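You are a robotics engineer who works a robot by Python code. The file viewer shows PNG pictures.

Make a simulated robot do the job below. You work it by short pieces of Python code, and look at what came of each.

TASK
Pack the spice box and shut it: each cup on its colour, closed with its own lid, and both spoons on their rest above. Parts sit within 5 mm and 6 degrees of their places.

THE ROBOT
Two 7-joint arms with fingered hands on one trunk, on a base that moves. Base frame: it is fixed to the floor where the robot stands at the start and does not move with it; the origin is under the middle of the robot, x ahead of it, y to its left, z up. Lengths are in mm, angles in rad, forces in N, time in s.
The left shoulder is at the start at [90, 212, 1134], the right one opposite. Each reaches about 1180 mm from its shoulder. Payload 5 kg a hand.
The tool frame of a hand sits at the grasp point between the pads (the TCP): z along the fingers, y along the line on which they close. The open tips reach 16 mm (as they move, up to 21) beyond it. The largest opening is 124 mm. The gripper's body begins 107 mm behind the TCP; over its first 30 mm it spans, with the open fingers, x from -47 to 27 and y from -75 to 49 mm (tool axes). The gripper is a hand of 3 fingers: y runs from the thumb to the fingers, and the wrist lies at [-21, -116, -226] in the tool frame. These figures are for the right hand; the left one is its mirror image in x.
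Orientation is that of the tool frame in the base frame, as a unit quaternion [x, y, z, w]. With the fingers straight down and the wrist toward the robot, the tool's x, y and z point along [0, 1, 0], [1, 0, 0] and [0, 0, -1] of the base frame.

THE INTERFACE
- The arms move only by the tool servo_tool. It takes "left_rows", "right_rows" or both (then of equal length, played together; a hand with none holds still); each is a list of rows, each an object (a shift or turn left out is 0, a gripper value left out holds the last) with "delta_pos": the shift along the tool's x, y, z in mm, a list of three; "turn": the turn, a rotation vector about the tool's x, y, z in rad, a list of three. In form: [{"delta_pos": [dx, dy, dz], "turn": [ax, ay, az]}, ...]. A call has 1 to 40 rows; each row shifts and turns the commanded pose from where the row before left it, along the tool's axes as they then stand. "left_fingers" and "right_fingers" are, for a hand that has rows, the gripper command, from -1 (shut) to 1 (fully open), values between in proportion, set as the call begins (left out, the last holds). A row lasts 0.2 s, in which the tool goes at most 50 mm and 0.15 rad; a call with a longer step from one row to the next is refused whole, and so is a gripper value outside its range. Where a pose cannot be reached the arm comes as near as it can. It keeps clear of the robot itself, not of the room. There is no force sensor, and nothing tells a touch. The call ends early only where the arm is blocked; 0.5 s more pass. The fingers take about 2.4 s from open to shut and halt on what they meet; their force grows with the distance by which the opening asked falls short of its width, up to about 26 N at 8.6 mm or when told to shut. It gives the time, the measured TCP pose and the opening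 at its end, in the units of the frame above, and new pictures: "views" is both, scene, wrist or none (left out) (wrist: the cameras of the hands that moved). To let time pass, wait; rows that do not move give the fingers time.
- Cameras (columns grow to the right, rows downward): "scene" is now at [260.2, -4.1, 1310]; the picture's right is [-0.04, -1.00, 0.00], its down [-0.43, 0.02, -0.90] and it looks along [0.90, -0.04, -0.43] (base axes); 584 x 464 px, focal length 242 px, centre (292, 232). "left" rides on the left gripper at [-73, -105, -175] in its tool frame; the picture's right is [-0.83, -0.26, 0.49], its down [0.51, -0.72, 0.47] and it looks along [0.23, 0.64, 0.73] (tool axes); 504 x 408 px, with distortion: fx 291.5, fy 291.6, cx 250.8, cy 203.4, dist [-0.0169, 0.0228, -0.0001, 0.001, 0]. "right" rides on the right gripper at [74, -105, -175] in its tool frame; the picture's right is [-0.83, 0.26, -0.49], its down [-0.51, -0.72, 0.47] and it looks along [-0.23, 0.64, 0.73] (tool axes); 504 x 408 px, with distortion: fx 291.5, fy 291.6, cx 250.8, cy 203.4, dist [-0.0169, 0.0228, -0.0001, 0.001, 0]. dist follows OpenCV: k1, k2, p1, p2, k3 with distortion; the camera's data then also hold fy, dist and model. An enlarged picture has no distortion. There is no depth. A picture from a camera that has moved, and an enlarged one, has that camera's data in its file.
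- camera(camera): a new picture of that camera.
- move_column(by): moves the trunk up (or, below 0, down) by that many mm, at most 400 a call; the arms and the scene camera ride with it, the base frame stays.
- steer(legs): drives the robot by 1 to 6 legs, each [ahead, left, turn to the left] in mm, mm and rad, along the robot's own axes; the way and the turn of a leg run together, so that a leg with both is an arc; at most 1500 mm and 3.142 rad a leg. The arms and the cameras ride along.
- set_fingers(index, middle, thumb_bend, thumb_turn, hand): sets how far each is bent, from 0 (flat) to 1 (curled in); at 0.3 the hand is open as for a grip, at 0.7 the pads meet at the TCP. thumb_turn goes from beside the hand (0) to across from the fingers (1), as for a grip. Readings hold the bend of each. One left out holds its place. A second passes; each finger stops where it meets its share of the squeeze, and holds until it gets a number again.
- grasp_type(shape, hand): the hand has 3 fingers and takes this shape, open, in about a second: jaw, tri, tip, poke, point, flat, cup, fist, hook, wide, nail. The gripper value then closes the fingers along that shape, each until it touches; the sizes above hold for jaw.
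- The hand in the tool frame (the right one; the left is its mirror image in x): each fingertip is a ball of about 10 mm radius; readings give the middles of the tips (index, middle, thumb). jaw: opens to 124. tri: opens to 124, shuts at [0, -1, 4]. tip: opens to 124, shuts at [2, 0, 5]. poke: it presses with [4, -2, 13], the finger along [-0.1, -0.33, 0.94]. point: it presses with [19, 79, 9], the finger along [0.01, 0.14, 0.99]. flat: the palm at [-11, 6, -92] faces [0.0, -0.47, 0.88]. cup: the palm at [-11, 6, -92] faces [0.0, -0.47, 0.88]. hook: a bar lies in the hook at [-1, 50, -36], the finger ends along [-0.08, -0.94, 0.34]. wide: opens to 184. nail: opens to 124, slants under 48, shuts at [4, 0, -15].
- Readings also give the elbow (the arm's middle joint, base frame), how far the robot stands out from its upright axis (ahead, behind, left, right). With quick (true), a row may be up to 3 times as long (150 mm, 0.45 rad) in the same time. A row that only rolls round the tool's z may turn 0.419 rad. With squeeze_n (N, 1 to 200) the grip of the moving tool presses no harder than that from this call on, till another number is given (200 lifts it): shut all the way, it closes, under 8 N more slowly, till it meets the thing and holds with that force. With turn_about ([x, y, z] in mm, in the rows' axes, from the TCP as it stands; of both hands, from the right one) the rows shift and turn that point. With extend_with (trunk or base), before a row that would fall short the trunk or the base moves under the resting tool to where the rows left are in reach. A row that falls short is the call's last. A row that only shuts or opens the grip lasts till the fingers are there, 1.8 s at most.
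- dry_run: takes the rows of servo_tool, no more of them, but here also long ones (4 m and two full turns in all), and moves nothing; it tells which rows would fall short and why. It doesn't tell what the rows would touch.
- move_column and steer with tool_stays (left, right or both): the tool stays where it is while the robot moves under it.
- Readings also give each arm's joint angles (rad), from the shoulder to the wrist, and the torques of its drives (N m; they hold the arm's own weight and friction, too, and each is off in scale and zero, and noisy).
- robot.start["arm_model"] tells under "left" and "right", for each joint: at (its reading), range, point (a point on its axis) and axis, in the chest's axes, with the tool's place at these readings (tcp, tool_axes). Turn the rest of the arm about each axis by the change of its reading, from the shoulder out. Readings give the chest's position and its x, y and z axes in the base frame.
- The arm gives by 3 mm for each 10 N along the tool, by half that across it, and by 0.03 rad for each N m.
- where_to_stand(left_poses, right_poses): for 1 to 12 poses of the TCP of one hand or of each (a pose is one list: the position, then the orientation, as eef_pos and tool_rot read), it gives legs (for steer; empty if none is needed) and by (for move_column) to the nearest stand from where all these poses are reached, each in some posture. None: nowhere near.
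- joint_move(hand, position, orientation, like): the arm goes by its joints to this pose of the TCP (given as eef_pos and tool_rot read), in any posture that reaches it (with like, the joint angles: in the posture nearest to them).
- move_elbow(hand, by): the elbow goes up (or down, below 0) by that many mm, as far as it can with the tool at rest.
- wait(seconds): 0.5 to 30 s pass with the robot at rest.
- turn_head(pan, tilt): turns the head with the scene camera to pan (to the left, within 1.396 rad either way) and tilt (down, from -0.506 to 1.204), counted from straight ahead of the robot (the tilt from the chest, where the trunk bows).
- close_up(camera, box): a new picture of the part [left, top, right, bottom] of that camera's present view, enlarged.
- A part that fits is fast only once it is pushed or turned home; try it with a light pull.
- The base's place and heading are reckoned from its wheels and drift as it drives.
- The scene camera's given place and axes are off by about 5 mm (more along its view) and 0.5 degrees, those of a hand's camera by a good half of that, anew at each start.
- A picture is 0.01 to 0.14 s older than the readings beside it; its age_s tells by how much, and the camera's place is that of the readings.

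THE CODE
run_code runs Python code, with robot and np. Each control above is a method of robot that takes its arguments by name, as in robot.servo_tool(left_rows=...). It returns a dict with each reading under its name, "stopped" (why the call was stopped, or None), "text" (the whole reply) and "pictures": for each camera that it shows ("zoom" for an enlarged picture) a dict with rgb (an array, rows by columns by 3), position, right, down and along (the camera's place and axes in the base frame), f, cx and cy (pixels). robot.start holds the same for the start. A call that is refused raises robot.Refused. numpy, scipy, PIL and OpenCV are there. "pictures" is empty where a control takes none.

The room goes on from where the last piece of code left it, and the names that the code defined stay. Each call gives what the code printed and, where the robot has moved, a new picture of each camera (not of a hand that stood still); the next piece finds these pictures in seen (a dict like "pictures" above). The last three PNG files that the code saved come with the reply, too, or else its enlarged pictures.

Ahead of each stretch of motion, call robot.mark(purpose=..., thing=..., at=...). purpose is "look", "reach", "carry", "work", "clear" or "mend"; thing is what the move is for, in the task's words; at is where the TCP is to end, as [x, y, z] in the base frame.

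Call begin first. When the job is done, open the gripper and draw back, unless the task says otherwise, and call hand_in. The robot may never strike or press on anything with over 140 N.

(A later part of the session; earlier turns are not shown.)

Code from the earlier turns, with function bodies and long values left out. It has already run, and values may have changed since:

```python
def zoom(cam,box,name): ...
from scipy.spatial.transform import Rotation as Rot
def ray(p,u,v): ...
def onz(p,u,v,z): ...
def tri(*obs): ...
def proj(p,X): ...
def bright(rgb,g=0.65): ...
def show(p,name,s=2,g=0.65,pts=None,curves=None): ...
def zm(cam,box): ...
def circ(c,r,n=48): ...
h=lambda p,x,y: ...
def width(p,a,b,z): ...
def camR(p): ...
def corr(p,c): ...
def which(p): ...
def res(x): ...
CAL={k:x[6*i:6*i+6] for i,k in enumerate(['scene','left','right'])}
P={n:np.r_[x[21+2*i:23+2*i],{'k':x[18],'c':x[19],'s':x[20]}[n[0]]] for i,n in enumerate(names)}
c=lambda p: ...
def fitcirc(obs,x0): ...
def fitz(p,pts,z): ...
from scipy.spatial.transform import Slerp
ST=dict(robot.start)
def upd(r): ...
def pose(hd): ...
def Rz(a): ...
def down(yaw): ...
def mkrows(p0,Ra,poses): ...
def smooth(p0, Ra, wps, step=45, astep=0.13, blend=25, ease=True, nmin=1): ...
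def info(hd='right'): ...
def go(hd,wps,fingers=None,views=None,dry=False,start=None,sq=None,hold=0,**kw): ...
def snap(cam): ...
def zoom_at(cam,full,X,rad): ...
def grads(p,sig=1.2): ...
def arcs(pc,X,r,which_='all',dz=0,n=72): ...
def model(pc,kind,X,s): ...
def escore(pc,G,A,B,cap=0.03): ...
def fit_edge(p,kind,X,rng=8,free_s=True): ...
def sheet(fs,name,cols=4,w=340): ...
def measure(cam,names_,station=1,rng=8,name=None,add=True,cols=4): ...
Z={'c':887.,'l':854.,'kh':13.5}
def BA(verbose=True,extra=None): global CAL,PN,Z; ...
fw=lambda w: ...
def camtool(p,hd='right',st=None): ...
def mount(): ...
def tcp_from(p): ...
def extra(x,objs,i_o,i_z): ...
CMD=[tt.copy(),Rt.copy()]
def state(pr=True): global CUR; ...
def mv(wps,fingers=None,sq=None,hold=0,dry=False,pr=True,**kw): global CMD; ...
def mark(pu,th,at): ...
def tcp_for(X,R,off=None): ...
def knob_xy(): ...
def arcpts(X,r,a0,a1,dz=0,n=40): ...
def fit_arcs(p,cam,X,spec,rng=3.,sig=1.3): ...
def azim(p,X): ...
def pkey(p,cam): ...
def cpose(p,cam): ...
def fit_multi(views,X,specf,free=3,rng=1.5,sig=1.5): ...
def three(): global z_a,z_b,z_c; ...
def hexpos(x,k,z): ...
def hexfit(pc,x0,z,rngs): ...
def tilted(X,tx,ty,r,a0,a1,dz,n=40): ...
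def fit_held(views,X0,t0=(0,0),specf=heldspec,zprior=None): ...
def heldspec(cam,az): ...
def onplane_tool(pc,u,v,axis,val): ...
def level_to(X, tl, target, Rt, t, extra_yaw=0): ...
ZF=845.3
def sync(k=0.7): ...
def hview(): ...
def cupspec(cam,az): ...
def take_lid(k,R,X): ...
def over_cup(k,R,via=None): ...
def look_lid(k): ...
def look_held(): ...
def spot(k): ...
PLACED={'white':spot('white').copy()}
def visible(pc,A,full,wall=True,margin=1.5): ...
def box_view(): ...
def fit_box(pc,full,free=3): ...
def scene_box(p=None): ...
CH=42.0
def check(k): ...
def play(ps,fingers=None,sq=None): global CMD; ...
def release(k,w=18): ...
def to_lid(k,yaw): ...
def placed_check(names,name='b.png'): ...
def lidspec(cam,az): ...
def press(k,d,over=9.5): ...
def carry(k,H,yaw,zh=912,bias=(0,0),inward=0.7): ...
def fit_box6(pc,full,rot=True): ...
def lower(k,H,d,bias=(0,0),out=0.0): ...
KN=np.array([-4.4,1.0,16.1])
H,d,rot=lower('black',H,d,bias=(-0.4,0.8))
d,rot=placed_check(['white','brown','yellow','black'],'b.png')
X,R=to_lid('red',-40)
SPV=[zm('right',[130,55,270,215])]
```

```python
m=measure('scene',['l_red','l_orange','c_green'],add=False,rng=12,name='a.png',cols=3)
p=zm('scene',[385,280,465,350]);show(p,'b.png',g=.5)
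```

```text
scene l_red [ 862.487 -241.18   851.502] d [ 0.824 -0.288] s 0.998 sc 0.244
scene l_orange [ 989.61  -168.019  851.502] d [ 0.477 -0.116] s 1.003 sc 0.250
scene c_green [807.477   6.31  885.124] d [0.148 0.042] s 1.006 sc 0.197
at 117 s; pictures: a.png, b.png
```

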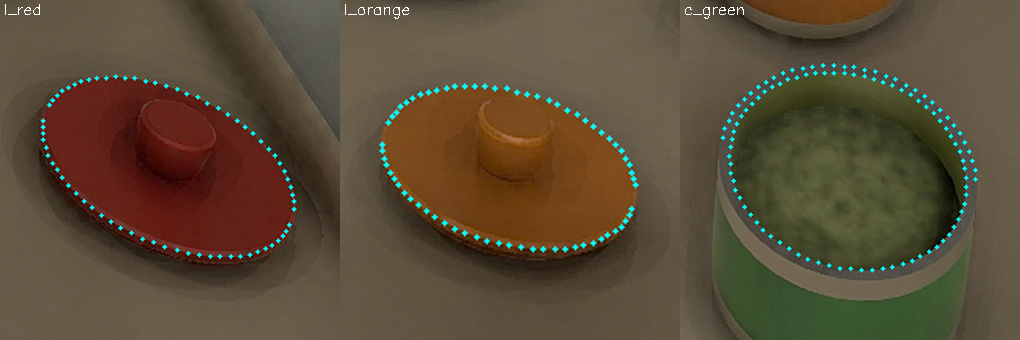

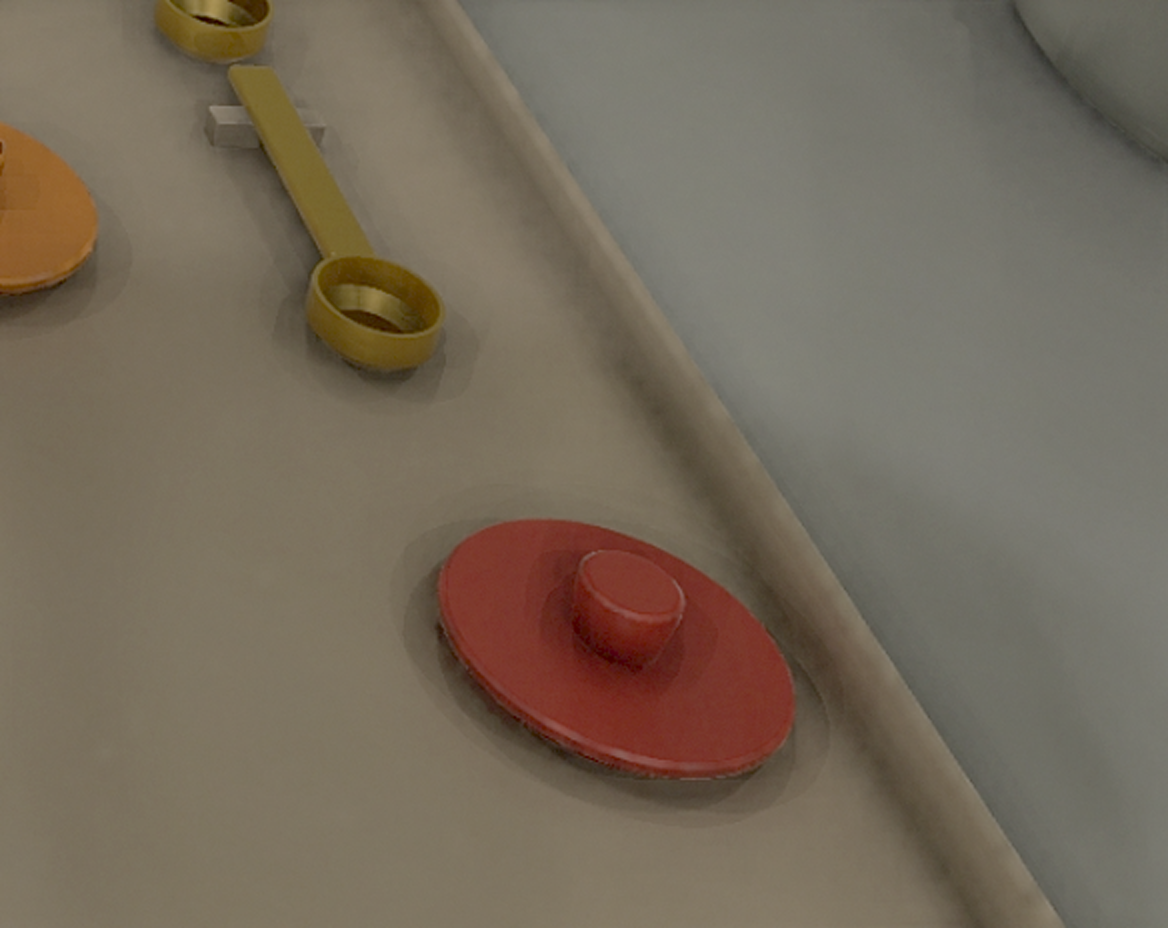

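```python
def lid_fit(k):
    full=snap('right');p=zoom_at('right',full,P['l_'+k],45);pc=corr(p,CAL['right'])
    X,A=fit_multi([(pc,'right')],P['l_'+k],lambda c,az:[(28.6,az-120,az-85,-0.8),(28.6,az-85,az+30,-1.9)],free=2,rng=2.8)
    print(k,'lid',X,X-P['l_'+k]);show(pc,'a.png',g=.5,curves=A);return X
sync();R=down(-70);g=tcp_for(P['l_orange'],R,KN)
wp=[(CMD[0]+[-15,-10,14],down(-44)),(g+[10,5,48],down(-66)),(g+[0,0,22],R)]
mv(wp+[(tcp_for(P['c_orange']+[0,0,40],R,KN),R),(spot('orange')+[0,0,160],down(-80)),(spot('orange')+[0,0,60],down(-80))],dry=True,step=45)
mark('reach','orange lid',g)
mv(wp,fingers=fw(24),step=30,blend=20);print(ST['right_joint angles'])
X=lid_fit('orange')
SPV.append(zm('right',[0,0,504,408]));SPV[-1]['pose']=tcp_from(CUR)
```

```text
25 every row is in reach
right fingertips at the last pose, as now bent (base frame): [[965.0, -530.0, 900.0], [940.0, -533.0, 901.0], [953.0, -520.0, 902.0]]
cmd [ 992.926 -165.458  889.602] cam-cmd [-0.092  0.794  1.535] read-cmd [0.374 1.258 0.598] rot err [ 0.225 -0.008  0.056] w 22.2 elbow [656.7, -399.9, 1207.1] t 120.8
[-0.764, 2.403, 1.22, 1.749, 1.18, -1.728, 2.206]
orange lid [ 989.081 -168.541  851.502] [-0.052 -0.639  0.   ]
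at 121 s; pictures: scene, right, a.png
```

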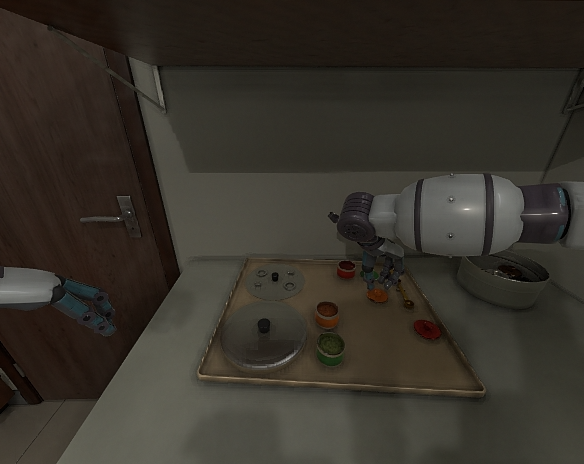

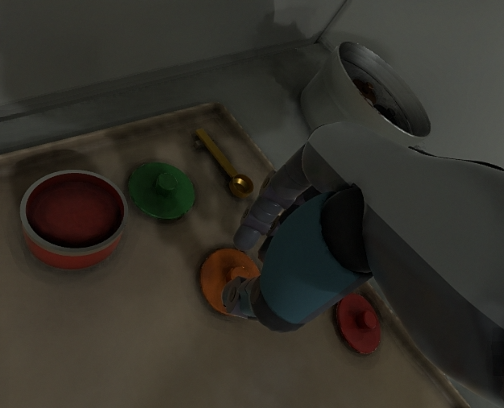

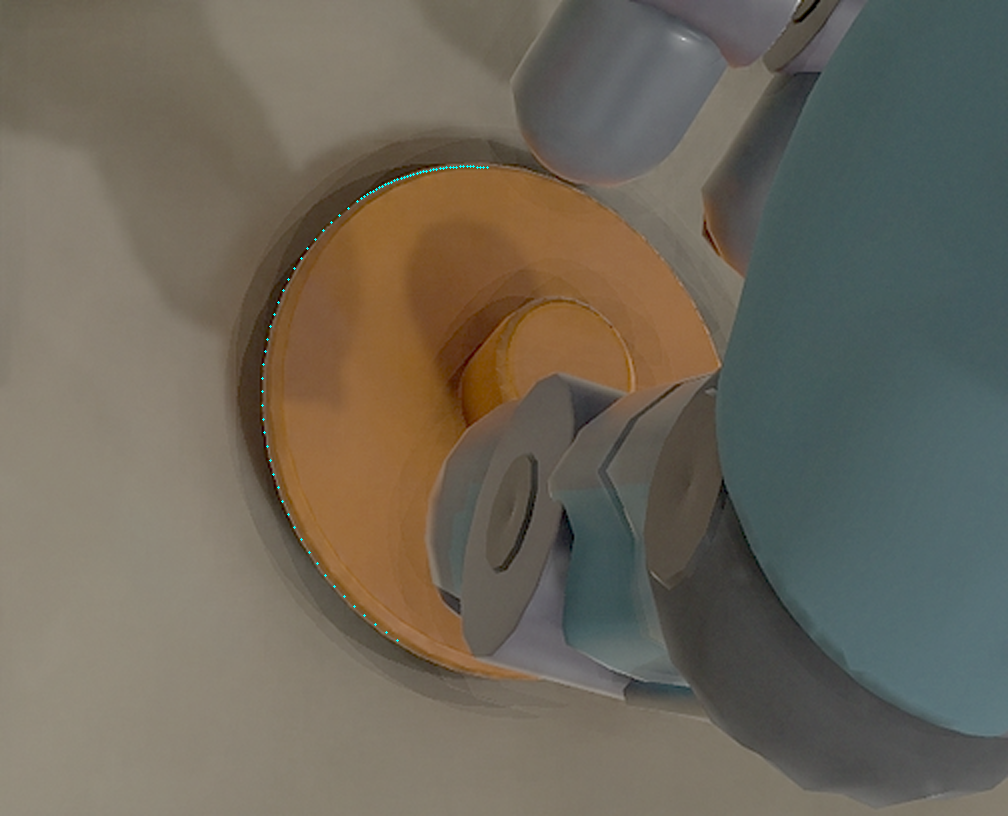

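```python
def take_lid(k,R,X):
    t,Rt=tcp_from(CUR)
    g=CMD[0]+(np.array(X)-R@KN-t);g[2]=(g[2]+(Z['l']+KN[2]+CMD[0][2]-ST['right_eef_pos'][2]))/2
    mark('reach',k+' lid',g)
    mv([(g+[0,0,8],R),(g,R)],step=8,blend=3)
    play([(g+[0,0,h],R) for h in(0,0,0,0.4,0.8,1.2,1.7,2.4,3.5)],fingers=-1,sq=12);print(ST['right_fingertips'],knob_xy())
    cc,rad=knob_xy();return 14.3<rad<17.3
KN=np.array([-4.4,1.0,16.3])
sync();ok=take_lid('orange',R,X);print(ok)
if ok: d1,d2=over_cup('orange',R);print(ST['right_joint angles'])
```

```text
cmd [ 993.032 -166.205  867.548] cam-cmd [-0.466  0.325 -0.176] read-cmd [0.568 0.305 0.352] rot err [ 0.2   -0.066  0.12 ] w 22.4 elbow [660.2, -399.5, 1197.2] t 122.1
cmd [ 993.032 -166.205  871.048] cam-cmd [ 0.121 -0.128 -1.53 ] read-cmd [-0.632  1.005 -0.348] rot err [-0.227 -0.073  0.247] w 3.7 elbow [661.4, -399.3, 1195.4] t 124.3
[[9.2, 11.2, 3.9], [-16.0, 14.8, 6.4], [1.0, -12.3, 3.7]] (array([-4.84 ,  2.919]), np.float64(16.300639664812596))
True
cmd [911.198  -2.882 916.124] cam-cmd [  9.513 -20.956  20.213] read-cmd [  9.502 -19.318  18.876] rot err [ 0.011 -0.159  0.155] w 1.9 elbow [705.9, -335.0, 1187.6] t 126.4
hand cam: lid [917.066 -27.941 920.024] in tool [-4.879  2.583 16.302] cup [908.522  -7.099 885.124] lid-cup [  8.544 -20.842  34.9  ]
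scene: lid [913.026 -26.958 920.024] cup [906.823  -5.141 885.124] lid-cup [  6.203 -21.817  34.9  ]
[-0.848, 2.559, 1.457, 1.887, 1.262, -2.011, 2.436]
at 126 s; pictures: scene, right, a.png, b.png
```

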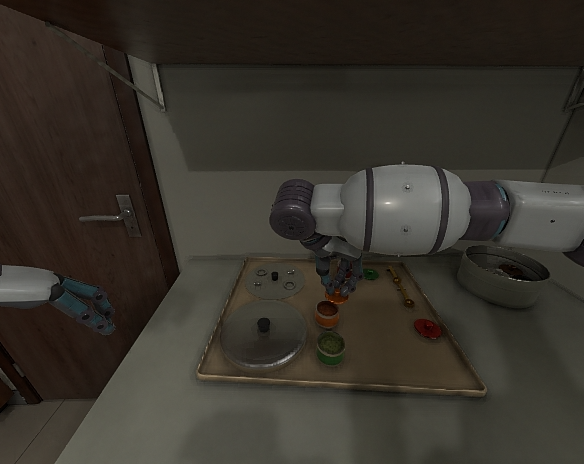

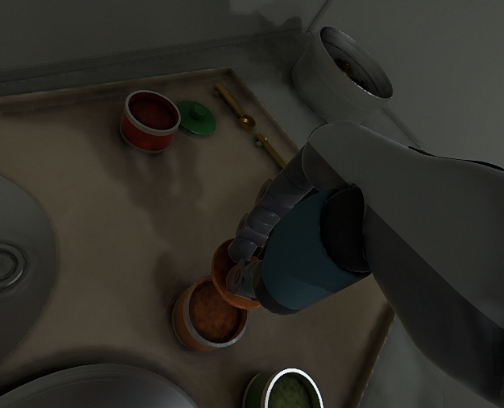

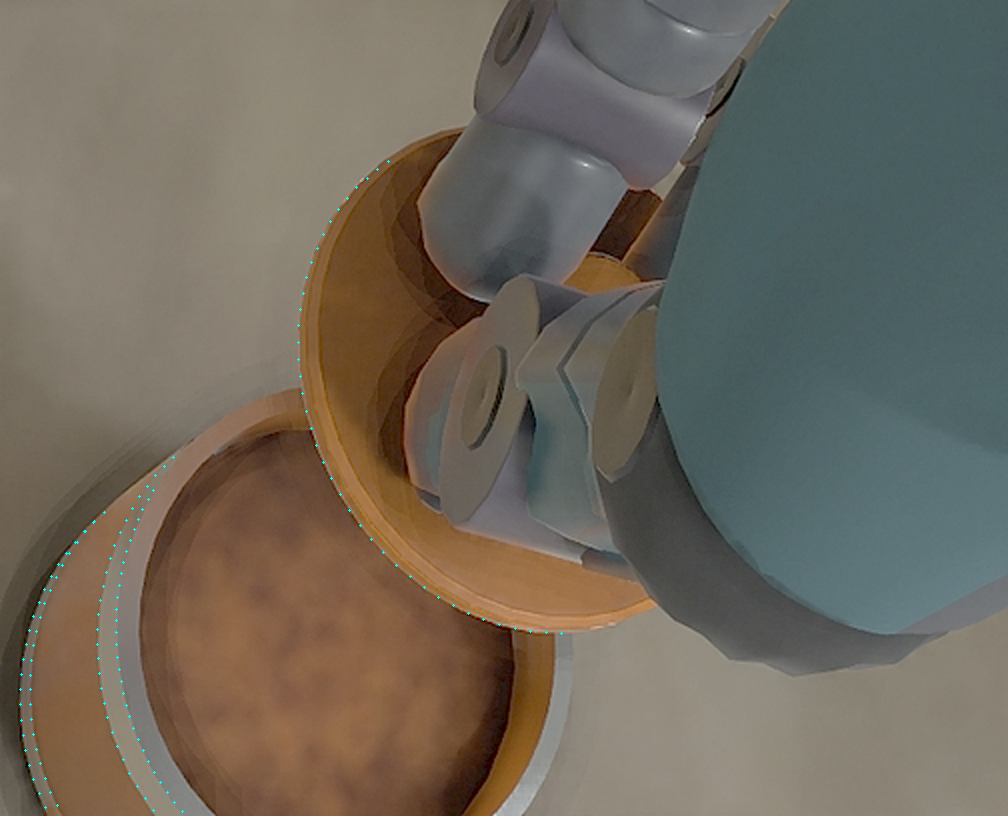

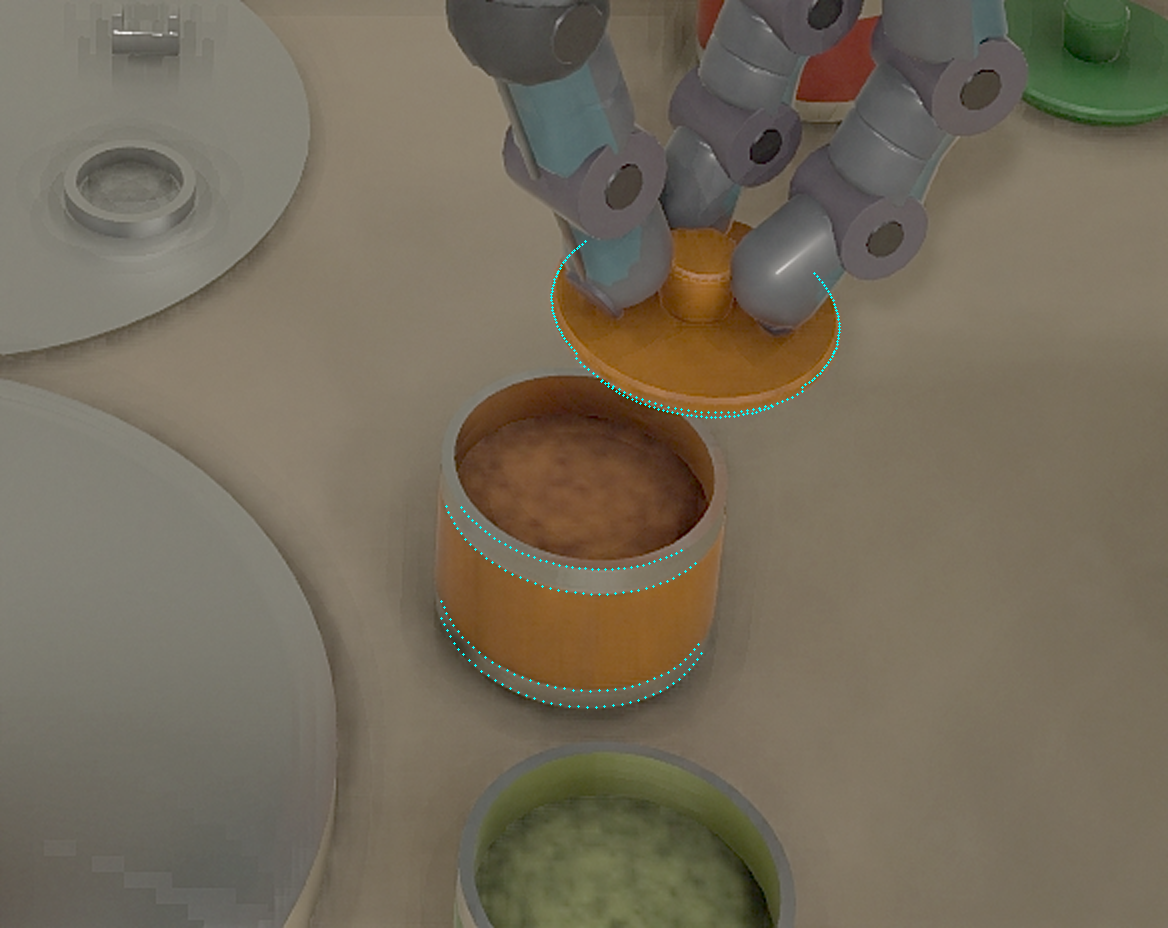

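```python
t,Rt=tcp_from(CUR);CMD=[.6*t+.4*np.array(ST['right_eef_pos']),Rt]
R=down(-42);g=tcp_for(P['c_orange']+[0,0,2.2],R,np.array([-4.9,2.5,16.3]))
wp=[(g+[0,0,24],R),(g+[0,0,14],R)]
mv(wp+[(g-[0,0,10],R)],dry=True,step=20,astep=.1)
mark('carry','orange lid',g)
r=mv(wp,step=20,astep=.1,blend=8);print(ST['right_joint angles'],r['text'][:200])
d1,d2=look_lid('orange')
```

```text
9 every row is in reach
right fingertips at the last pose, as now bent (base frame): [[921.0, 1.0, 889.0], [908.0, -21.0, 887.0], [900.0, 9.0, 889.0]]
cmd [908.007  -0.098 917.624] cam-cmd [-0.356  1.055 -0.759] read-cmd [-0.407  2.298 -1.524] rot err [ 0.123  0.014 -0.026] w 1.8 elbow [686.9, -353.2, 1229.1] t 128.4
[-0.742, 2.515, 1.293, 2.037, 1.141, -1.705, 2.126] time: 128.4
left_eef_pos: [719.5, 448.7, 1000.1]
left_tool_rot: [0.924, 0.383, -0.001, 0.001]
left_width: 123.8
left_shape: jaw
left_bend: [0.3, 0.3, 0.3, 0.97]
left_fingertips: [[-8.8, 70.5, 4.3], [1
hand cam: lid [906.263  -4.369 900.556] in tool [-4.908  2.561 16.298] cup [907.398  -6.353 885.124] lid-cup [-1.135  1.984 15.432]
scene: lid [904.895  -4.013 900.556] cup [906.869  -5.232 885.124] lid-cup [-1.974  1.219 15.432]
at 128 s; pictures: scene, right, a.png, b.png
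```

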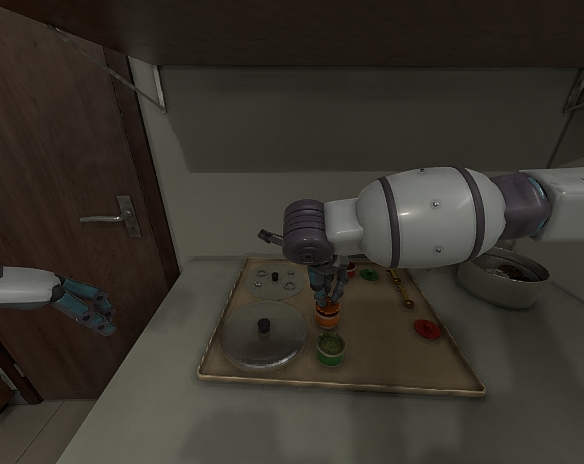

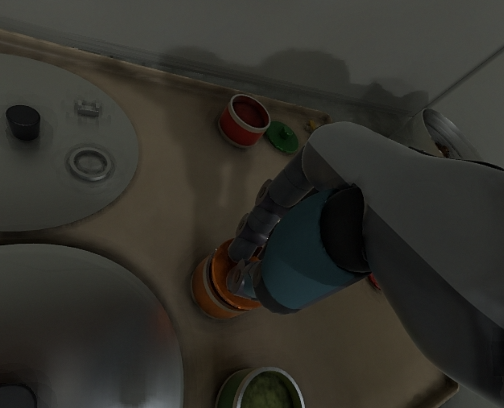

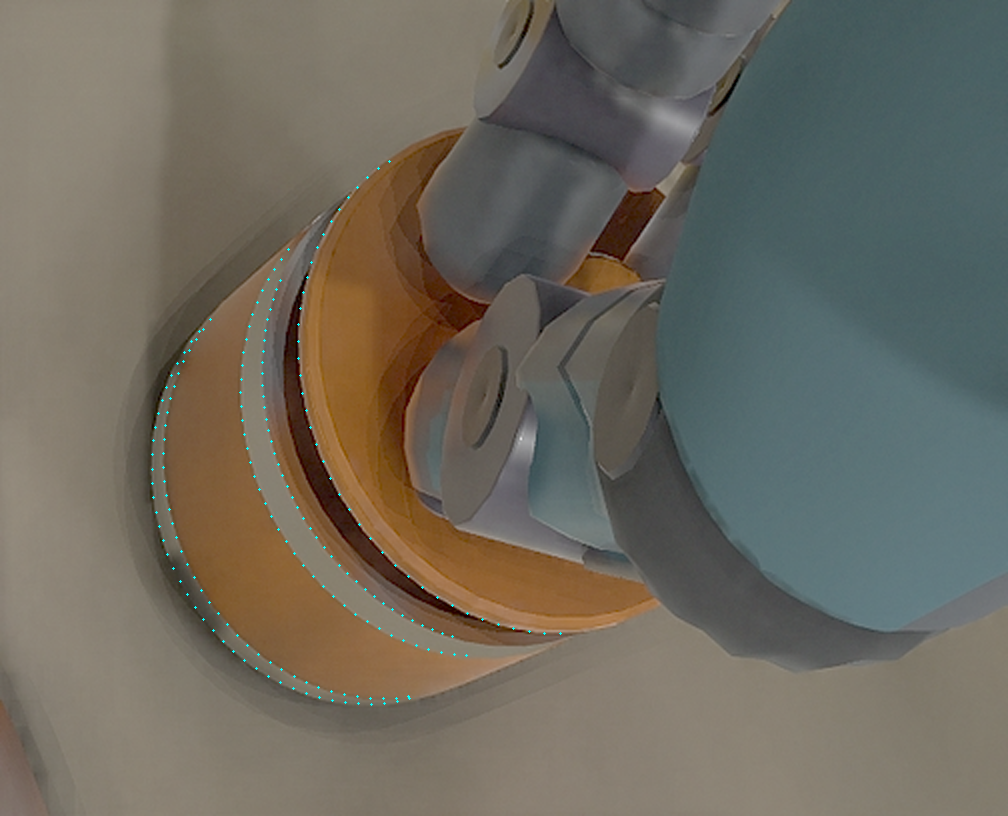

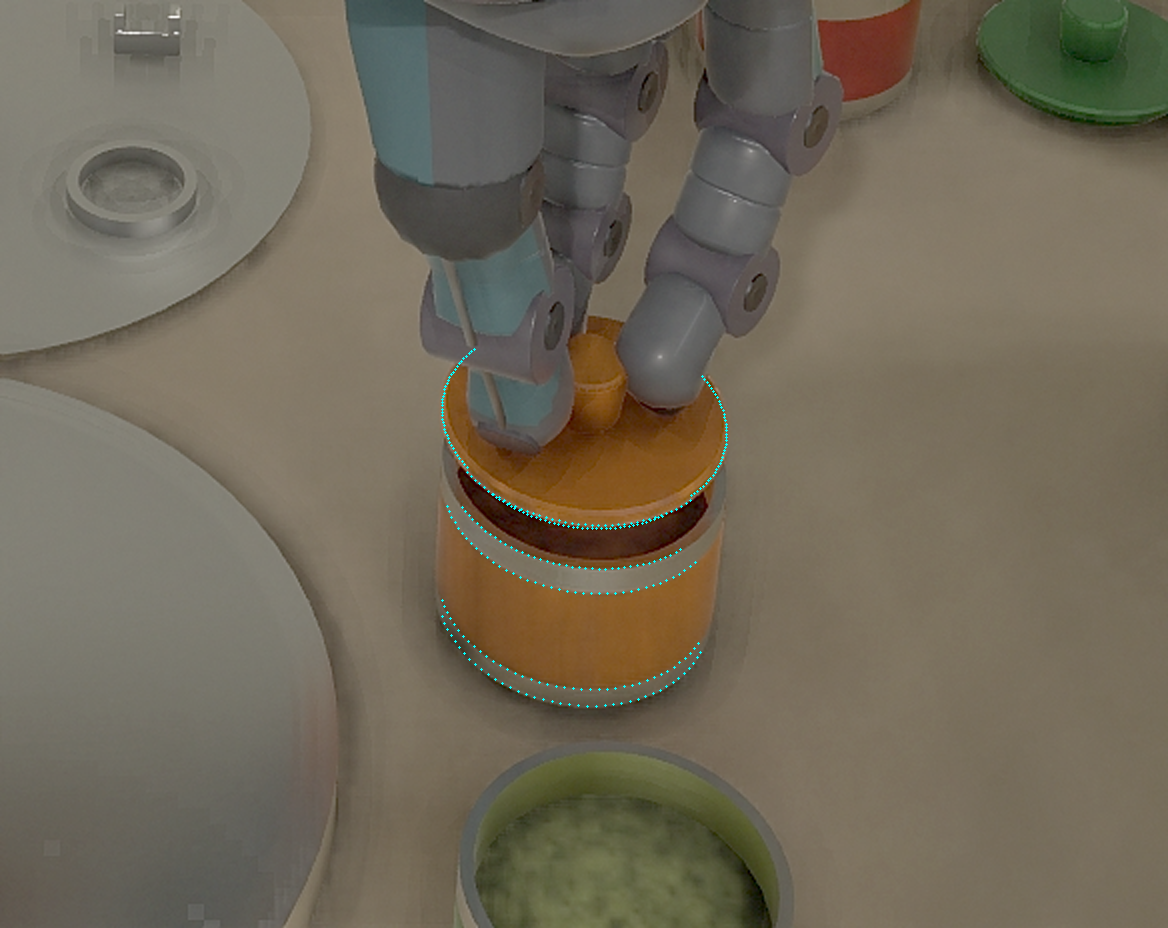

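```python
def fuse(d1,d2,k):
    X=P['c_'+k];s1=(X-CUR['position']);s1=s1[:2]/-s1[2];s2=X-np.array([459,106,1310]);s2=s2[:2]/-s2[2]
    u=s2-s1;D=float(np.clip(((d1-d2)[:2]@u)/(u@u+.08),-1.5,2.5))
    d=np.r_[((d1[:2]+D*s1)*.6+(d2[:2]+D*s2)*.4),d1[2]-D];print('fused',d,'D',D);return d
H=press('orange',fuse(d1,d2,'orange'))
```

```text
fused [-0.969  1.195 14.436] D 0.996266674406786
cmd [908.975  -1.293 896.089] cam-cmd [-1.344  1.653  6.604] read-cmd [-0.775  1.993  7.611] rot err [ 0.584 -0.184 -0.044] w 3.8 elbow [685.0, -356.5, 1220.0] t 130.5
[26.45, 2.84, 11.33, -0.35, 0.66, -0.08, 0.34]
cmd [908.975  -1.293 914.589] cam-cmd [-1.252  0.52  -0.97 ] read-cmd [-1.075  0.993 -1.489] rot err [ 0.342 -0.024 -0.056] w 3.8 elbow [684.9, -353.7, 1225.7] t 131.9
held [906.239  -6.553 897.288] tilt [-0.871 -0.523] in tool [-5.362  2.829 16.296] tips [[8.6, 8.9, 3.6], [-15.7, 15.0, 4.5], [1.1, -11.7, 4.0]]
at 132 s; pictures: scene, right, c.png, a.png, b.png
```

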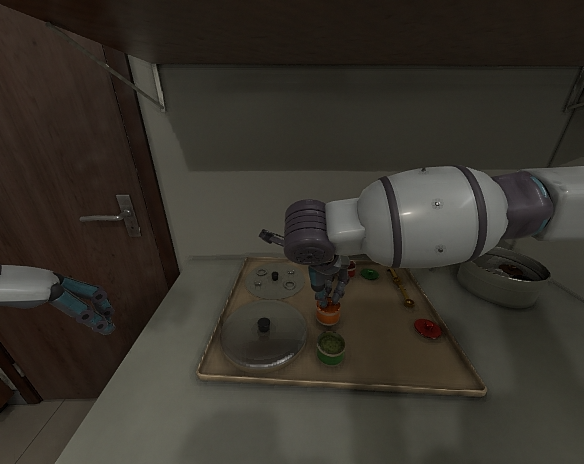

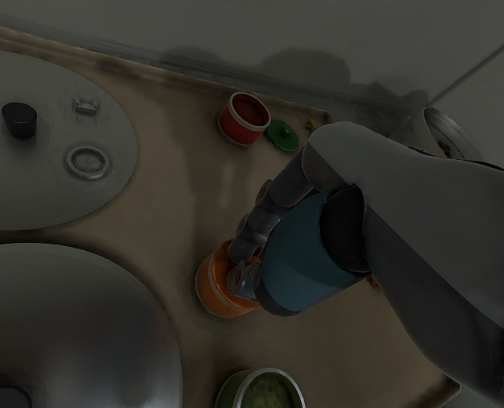

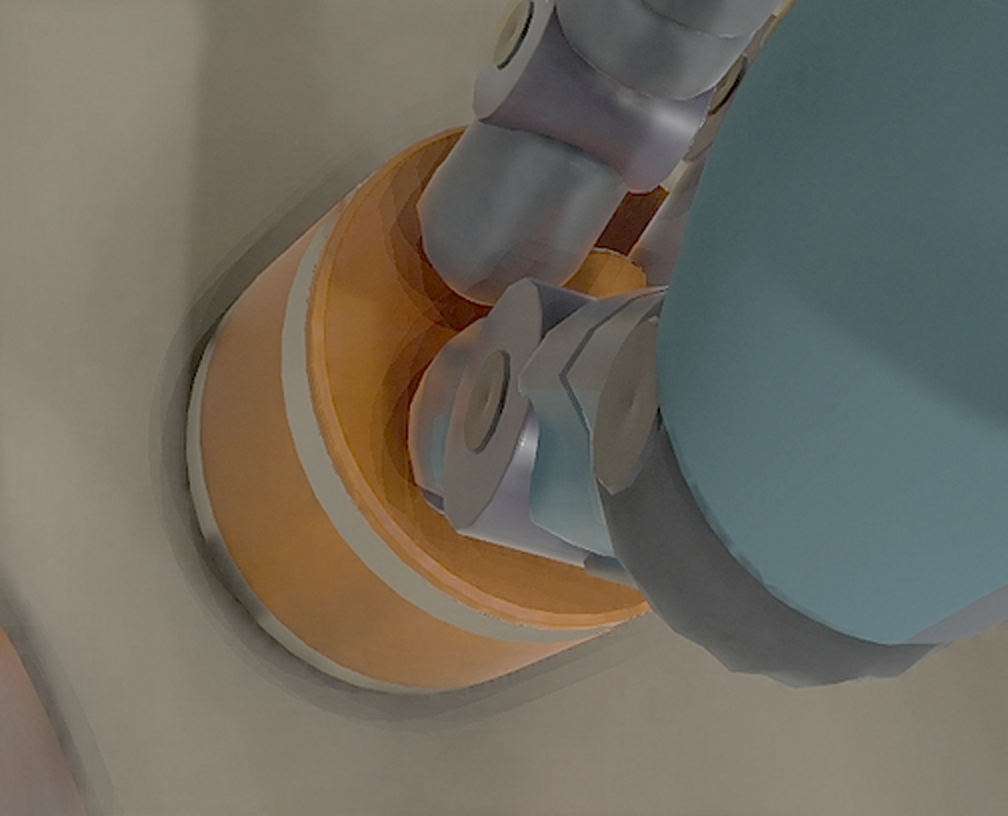

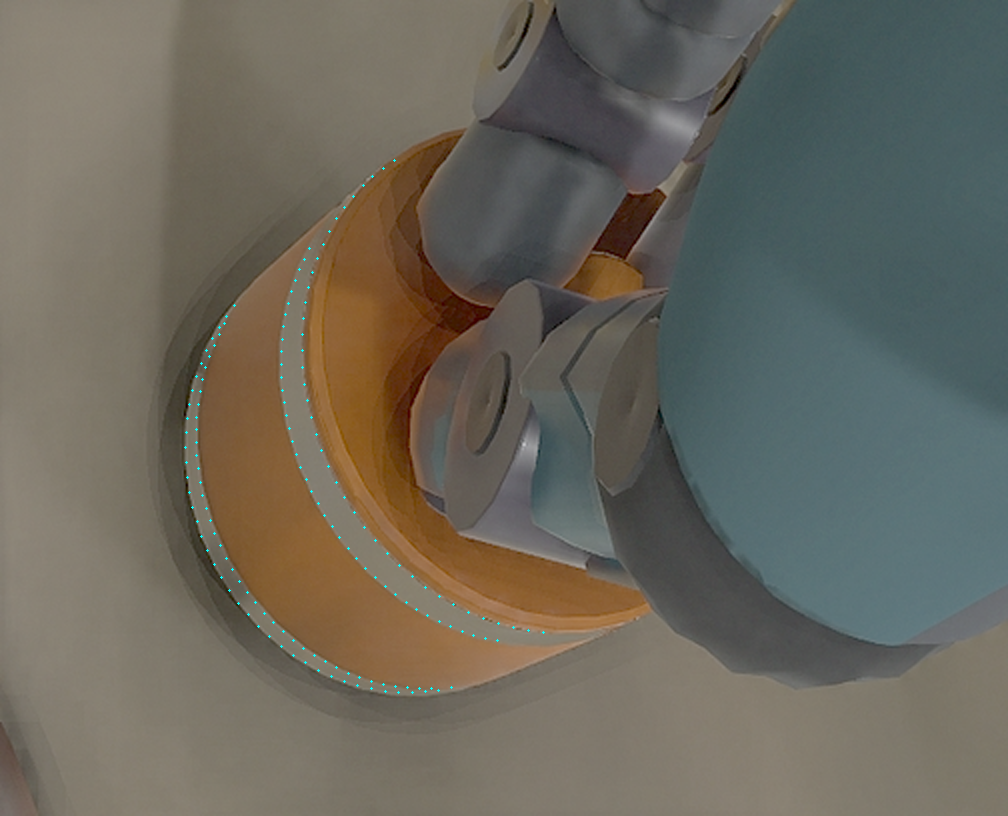

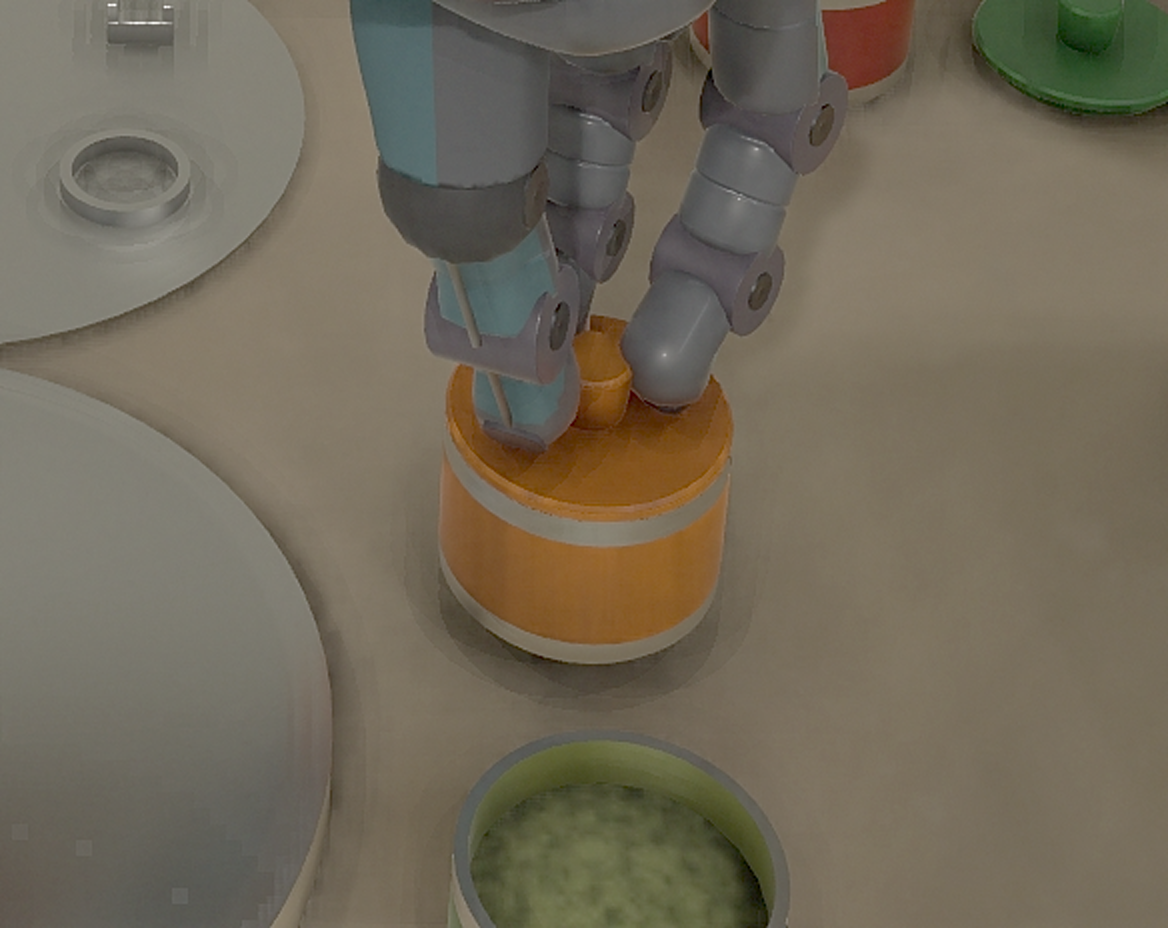

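```python
def reach_ok(wp,**kw):
    ps=smooth(CMD[0],CMD[1],wp,**kw);tx=robot.dry_run(right_rows=mkrows(CMD[0],CMD[1],ps))['text']
    ok=tx.startswith('every row is in reach')
    if not ok: print(tx)
    return ok
def carry(k,H,yaw,zh=912,bias=(0,0),inward=0.7):
    X,tl,t,Rt=H;off=Rt.T@(X-t)
    y0=np.degrees(np.arctan2(CMD[1][1,1],CMD[1][0,1]))
    Rn=Rz(yaw-y0)@Rot.from_rotvec([tl[0],tl[1],0]).inv().as_matrix()@CMD[1]
    s=spot(k);d=s-spot('white');s=s-inward*d/np.linalg.norm(d)+[*bias,0]
    g=s+[0,0,zh-ZF+CH]-Rn@off
    a=CMD[0].copy();a[2]=965;b=g.copy();b[2]=1010
    f=min(.5,(-300-a[1])/(b[1]-a[1]));mid=a+(b-a)*f;mid[2]=1008
    Rm=Slerp([0,1],Rot.from_matrix([CMD[1],Rn]))(f*.8).as_matrix()
    wp=[(a,CMD[1]),(mid,Rm),(b,Rn),(g,Rn)]
    assert reach_ok(wp+[(g-[0,0,70],Rn)],step=34,blend=22)
    mark('carry',k+' cup',g-[0,0,zh-ZF])
    mv(wp,step=34,blend=22);print(ST['stands out'],ST['right_joint angles'])
sync();carry('orange',H,-80)
H,d,rot=check('orange')
d,rot=placed_check(['white','brown','yellow','black'],'c.png')
```

```text
cmd [ 960.084 -523.845  970.386] cam-cmd [-0.473  0.016 -0.115] read-cmd [ 0.516  0.445 -0.686] rot err [0.014 0.07  0.389] w 3.8 elbow [489.5, -531.0, 1202.2] t 136.6
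[829.0, 289.0, 774.0, 722.0] [-0.6, 1.96, 1.187, 1.555, 1.093, -1.642, 1.719]
held [ 955.173 -527.406  953.964] tilt [-0.288  0.11 ] in tool [-5.113  3.031 16.219] tips [[8.6, 8.9, 3.6], [-15.7, 15.0, 4.5], [0.2, -10.6, 5.1]]
box [0.245 0.058 1.22 ] [-0.024 -0.043 -0.007] 386
top-spot [  0.253  -0.363 107.444] bottom-spot [ 0.173 -0.574 65.445]
box [0.253 0.057 1.213] [-0.024 -0.045  0.004] 386
white off its spot [1.106 1.522] 108
brown off its spot [0.929 1.226] 108
yellow off its spot [ 2.221 -0.08 ] 108
black off its spot [ 2.56  -0.046] 49
at 137 s; pictures: scene, right, a.png, b.png, c.png
```

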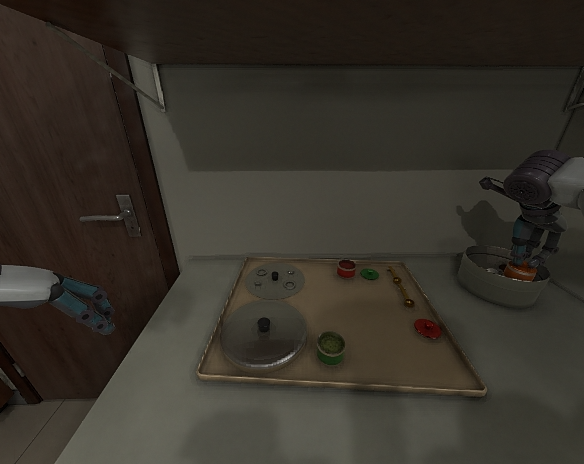

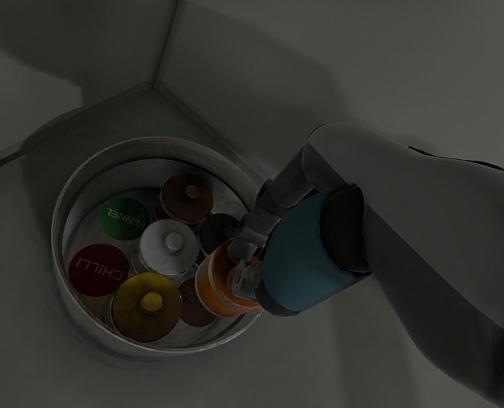

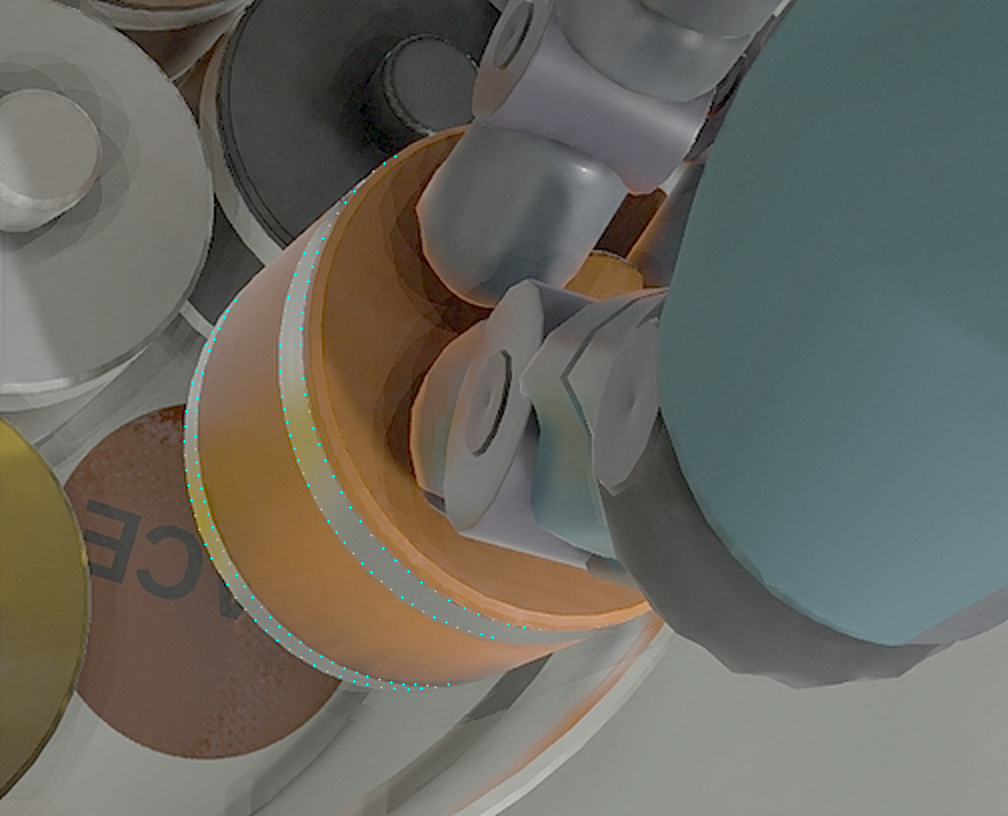

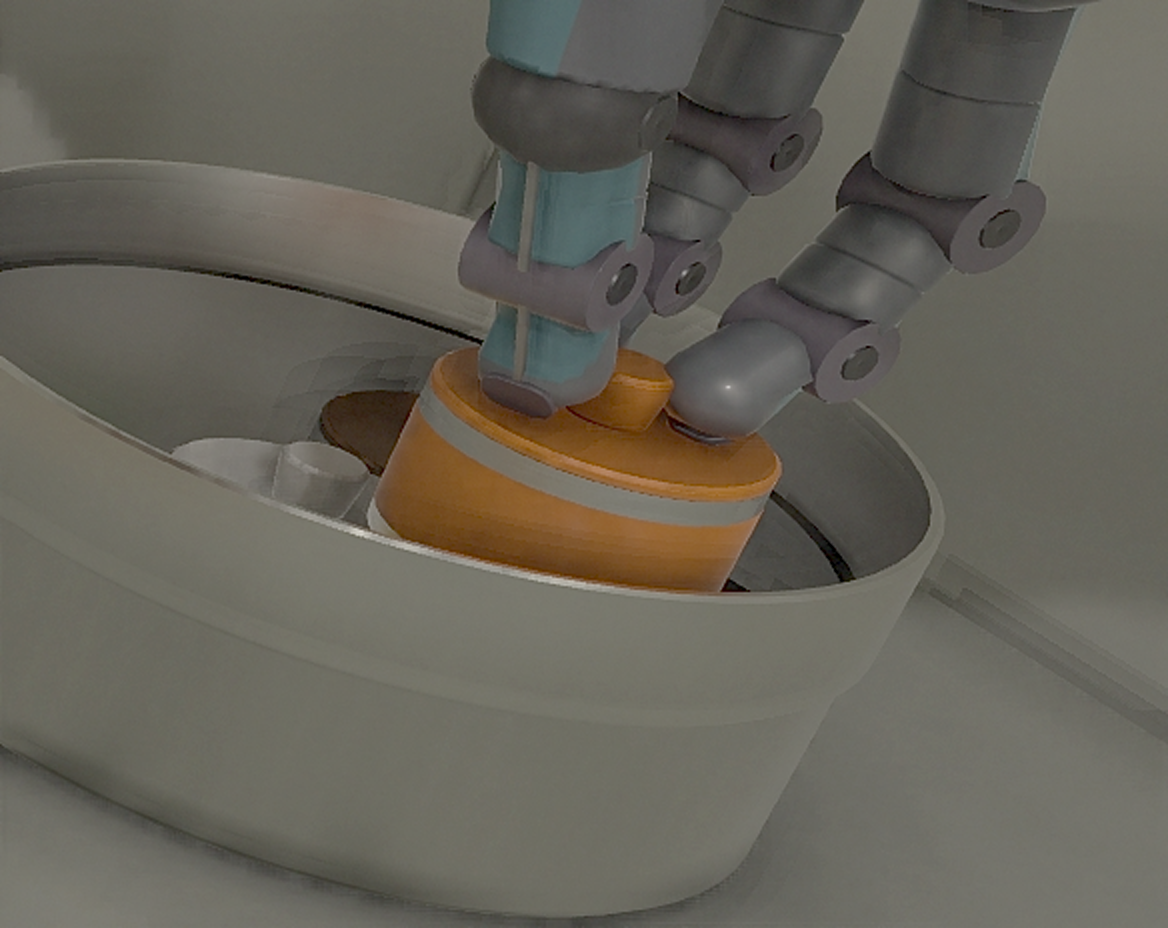

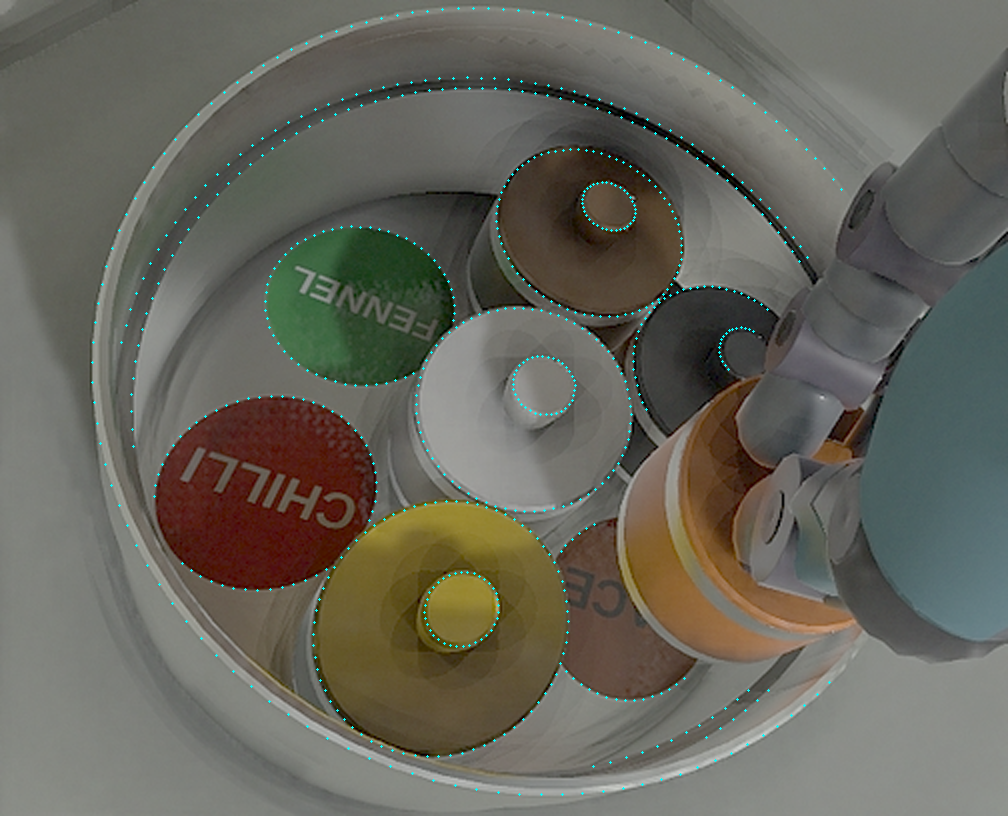

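```python
H,d,rot=lower('orange',H,d,bias=(0.4,0.5))
```

```text
cmd [ 960.214 -523.048  904.655] cam-cmd [ 0.427  1.165 -0.874] read-cmd [ 0.086 -0.652 -0.155] rot err [-0.184  0.223  0.413] w 3.5 elbow [493.0, -534.0, 1185.6] t 139.1
held [ 956.11  -525.312  887.411] tilt [-0.464 -0.453] in tool [-5.164  2.881 16.289] tips [[8.6, 8.9, 3.6], [-15.7, 15.0, 4.5], [0.2, -10.6, 5.1]]
box [1.244 1.327 0.039] [ 0.073  0.084 -0.221] 323
top-spot [ 0.19   0.462 42.071] bottom-spot [0.522 0.122 0.074]
at 139 s; pictures: scene, right, a.png, b.png, c.png
```

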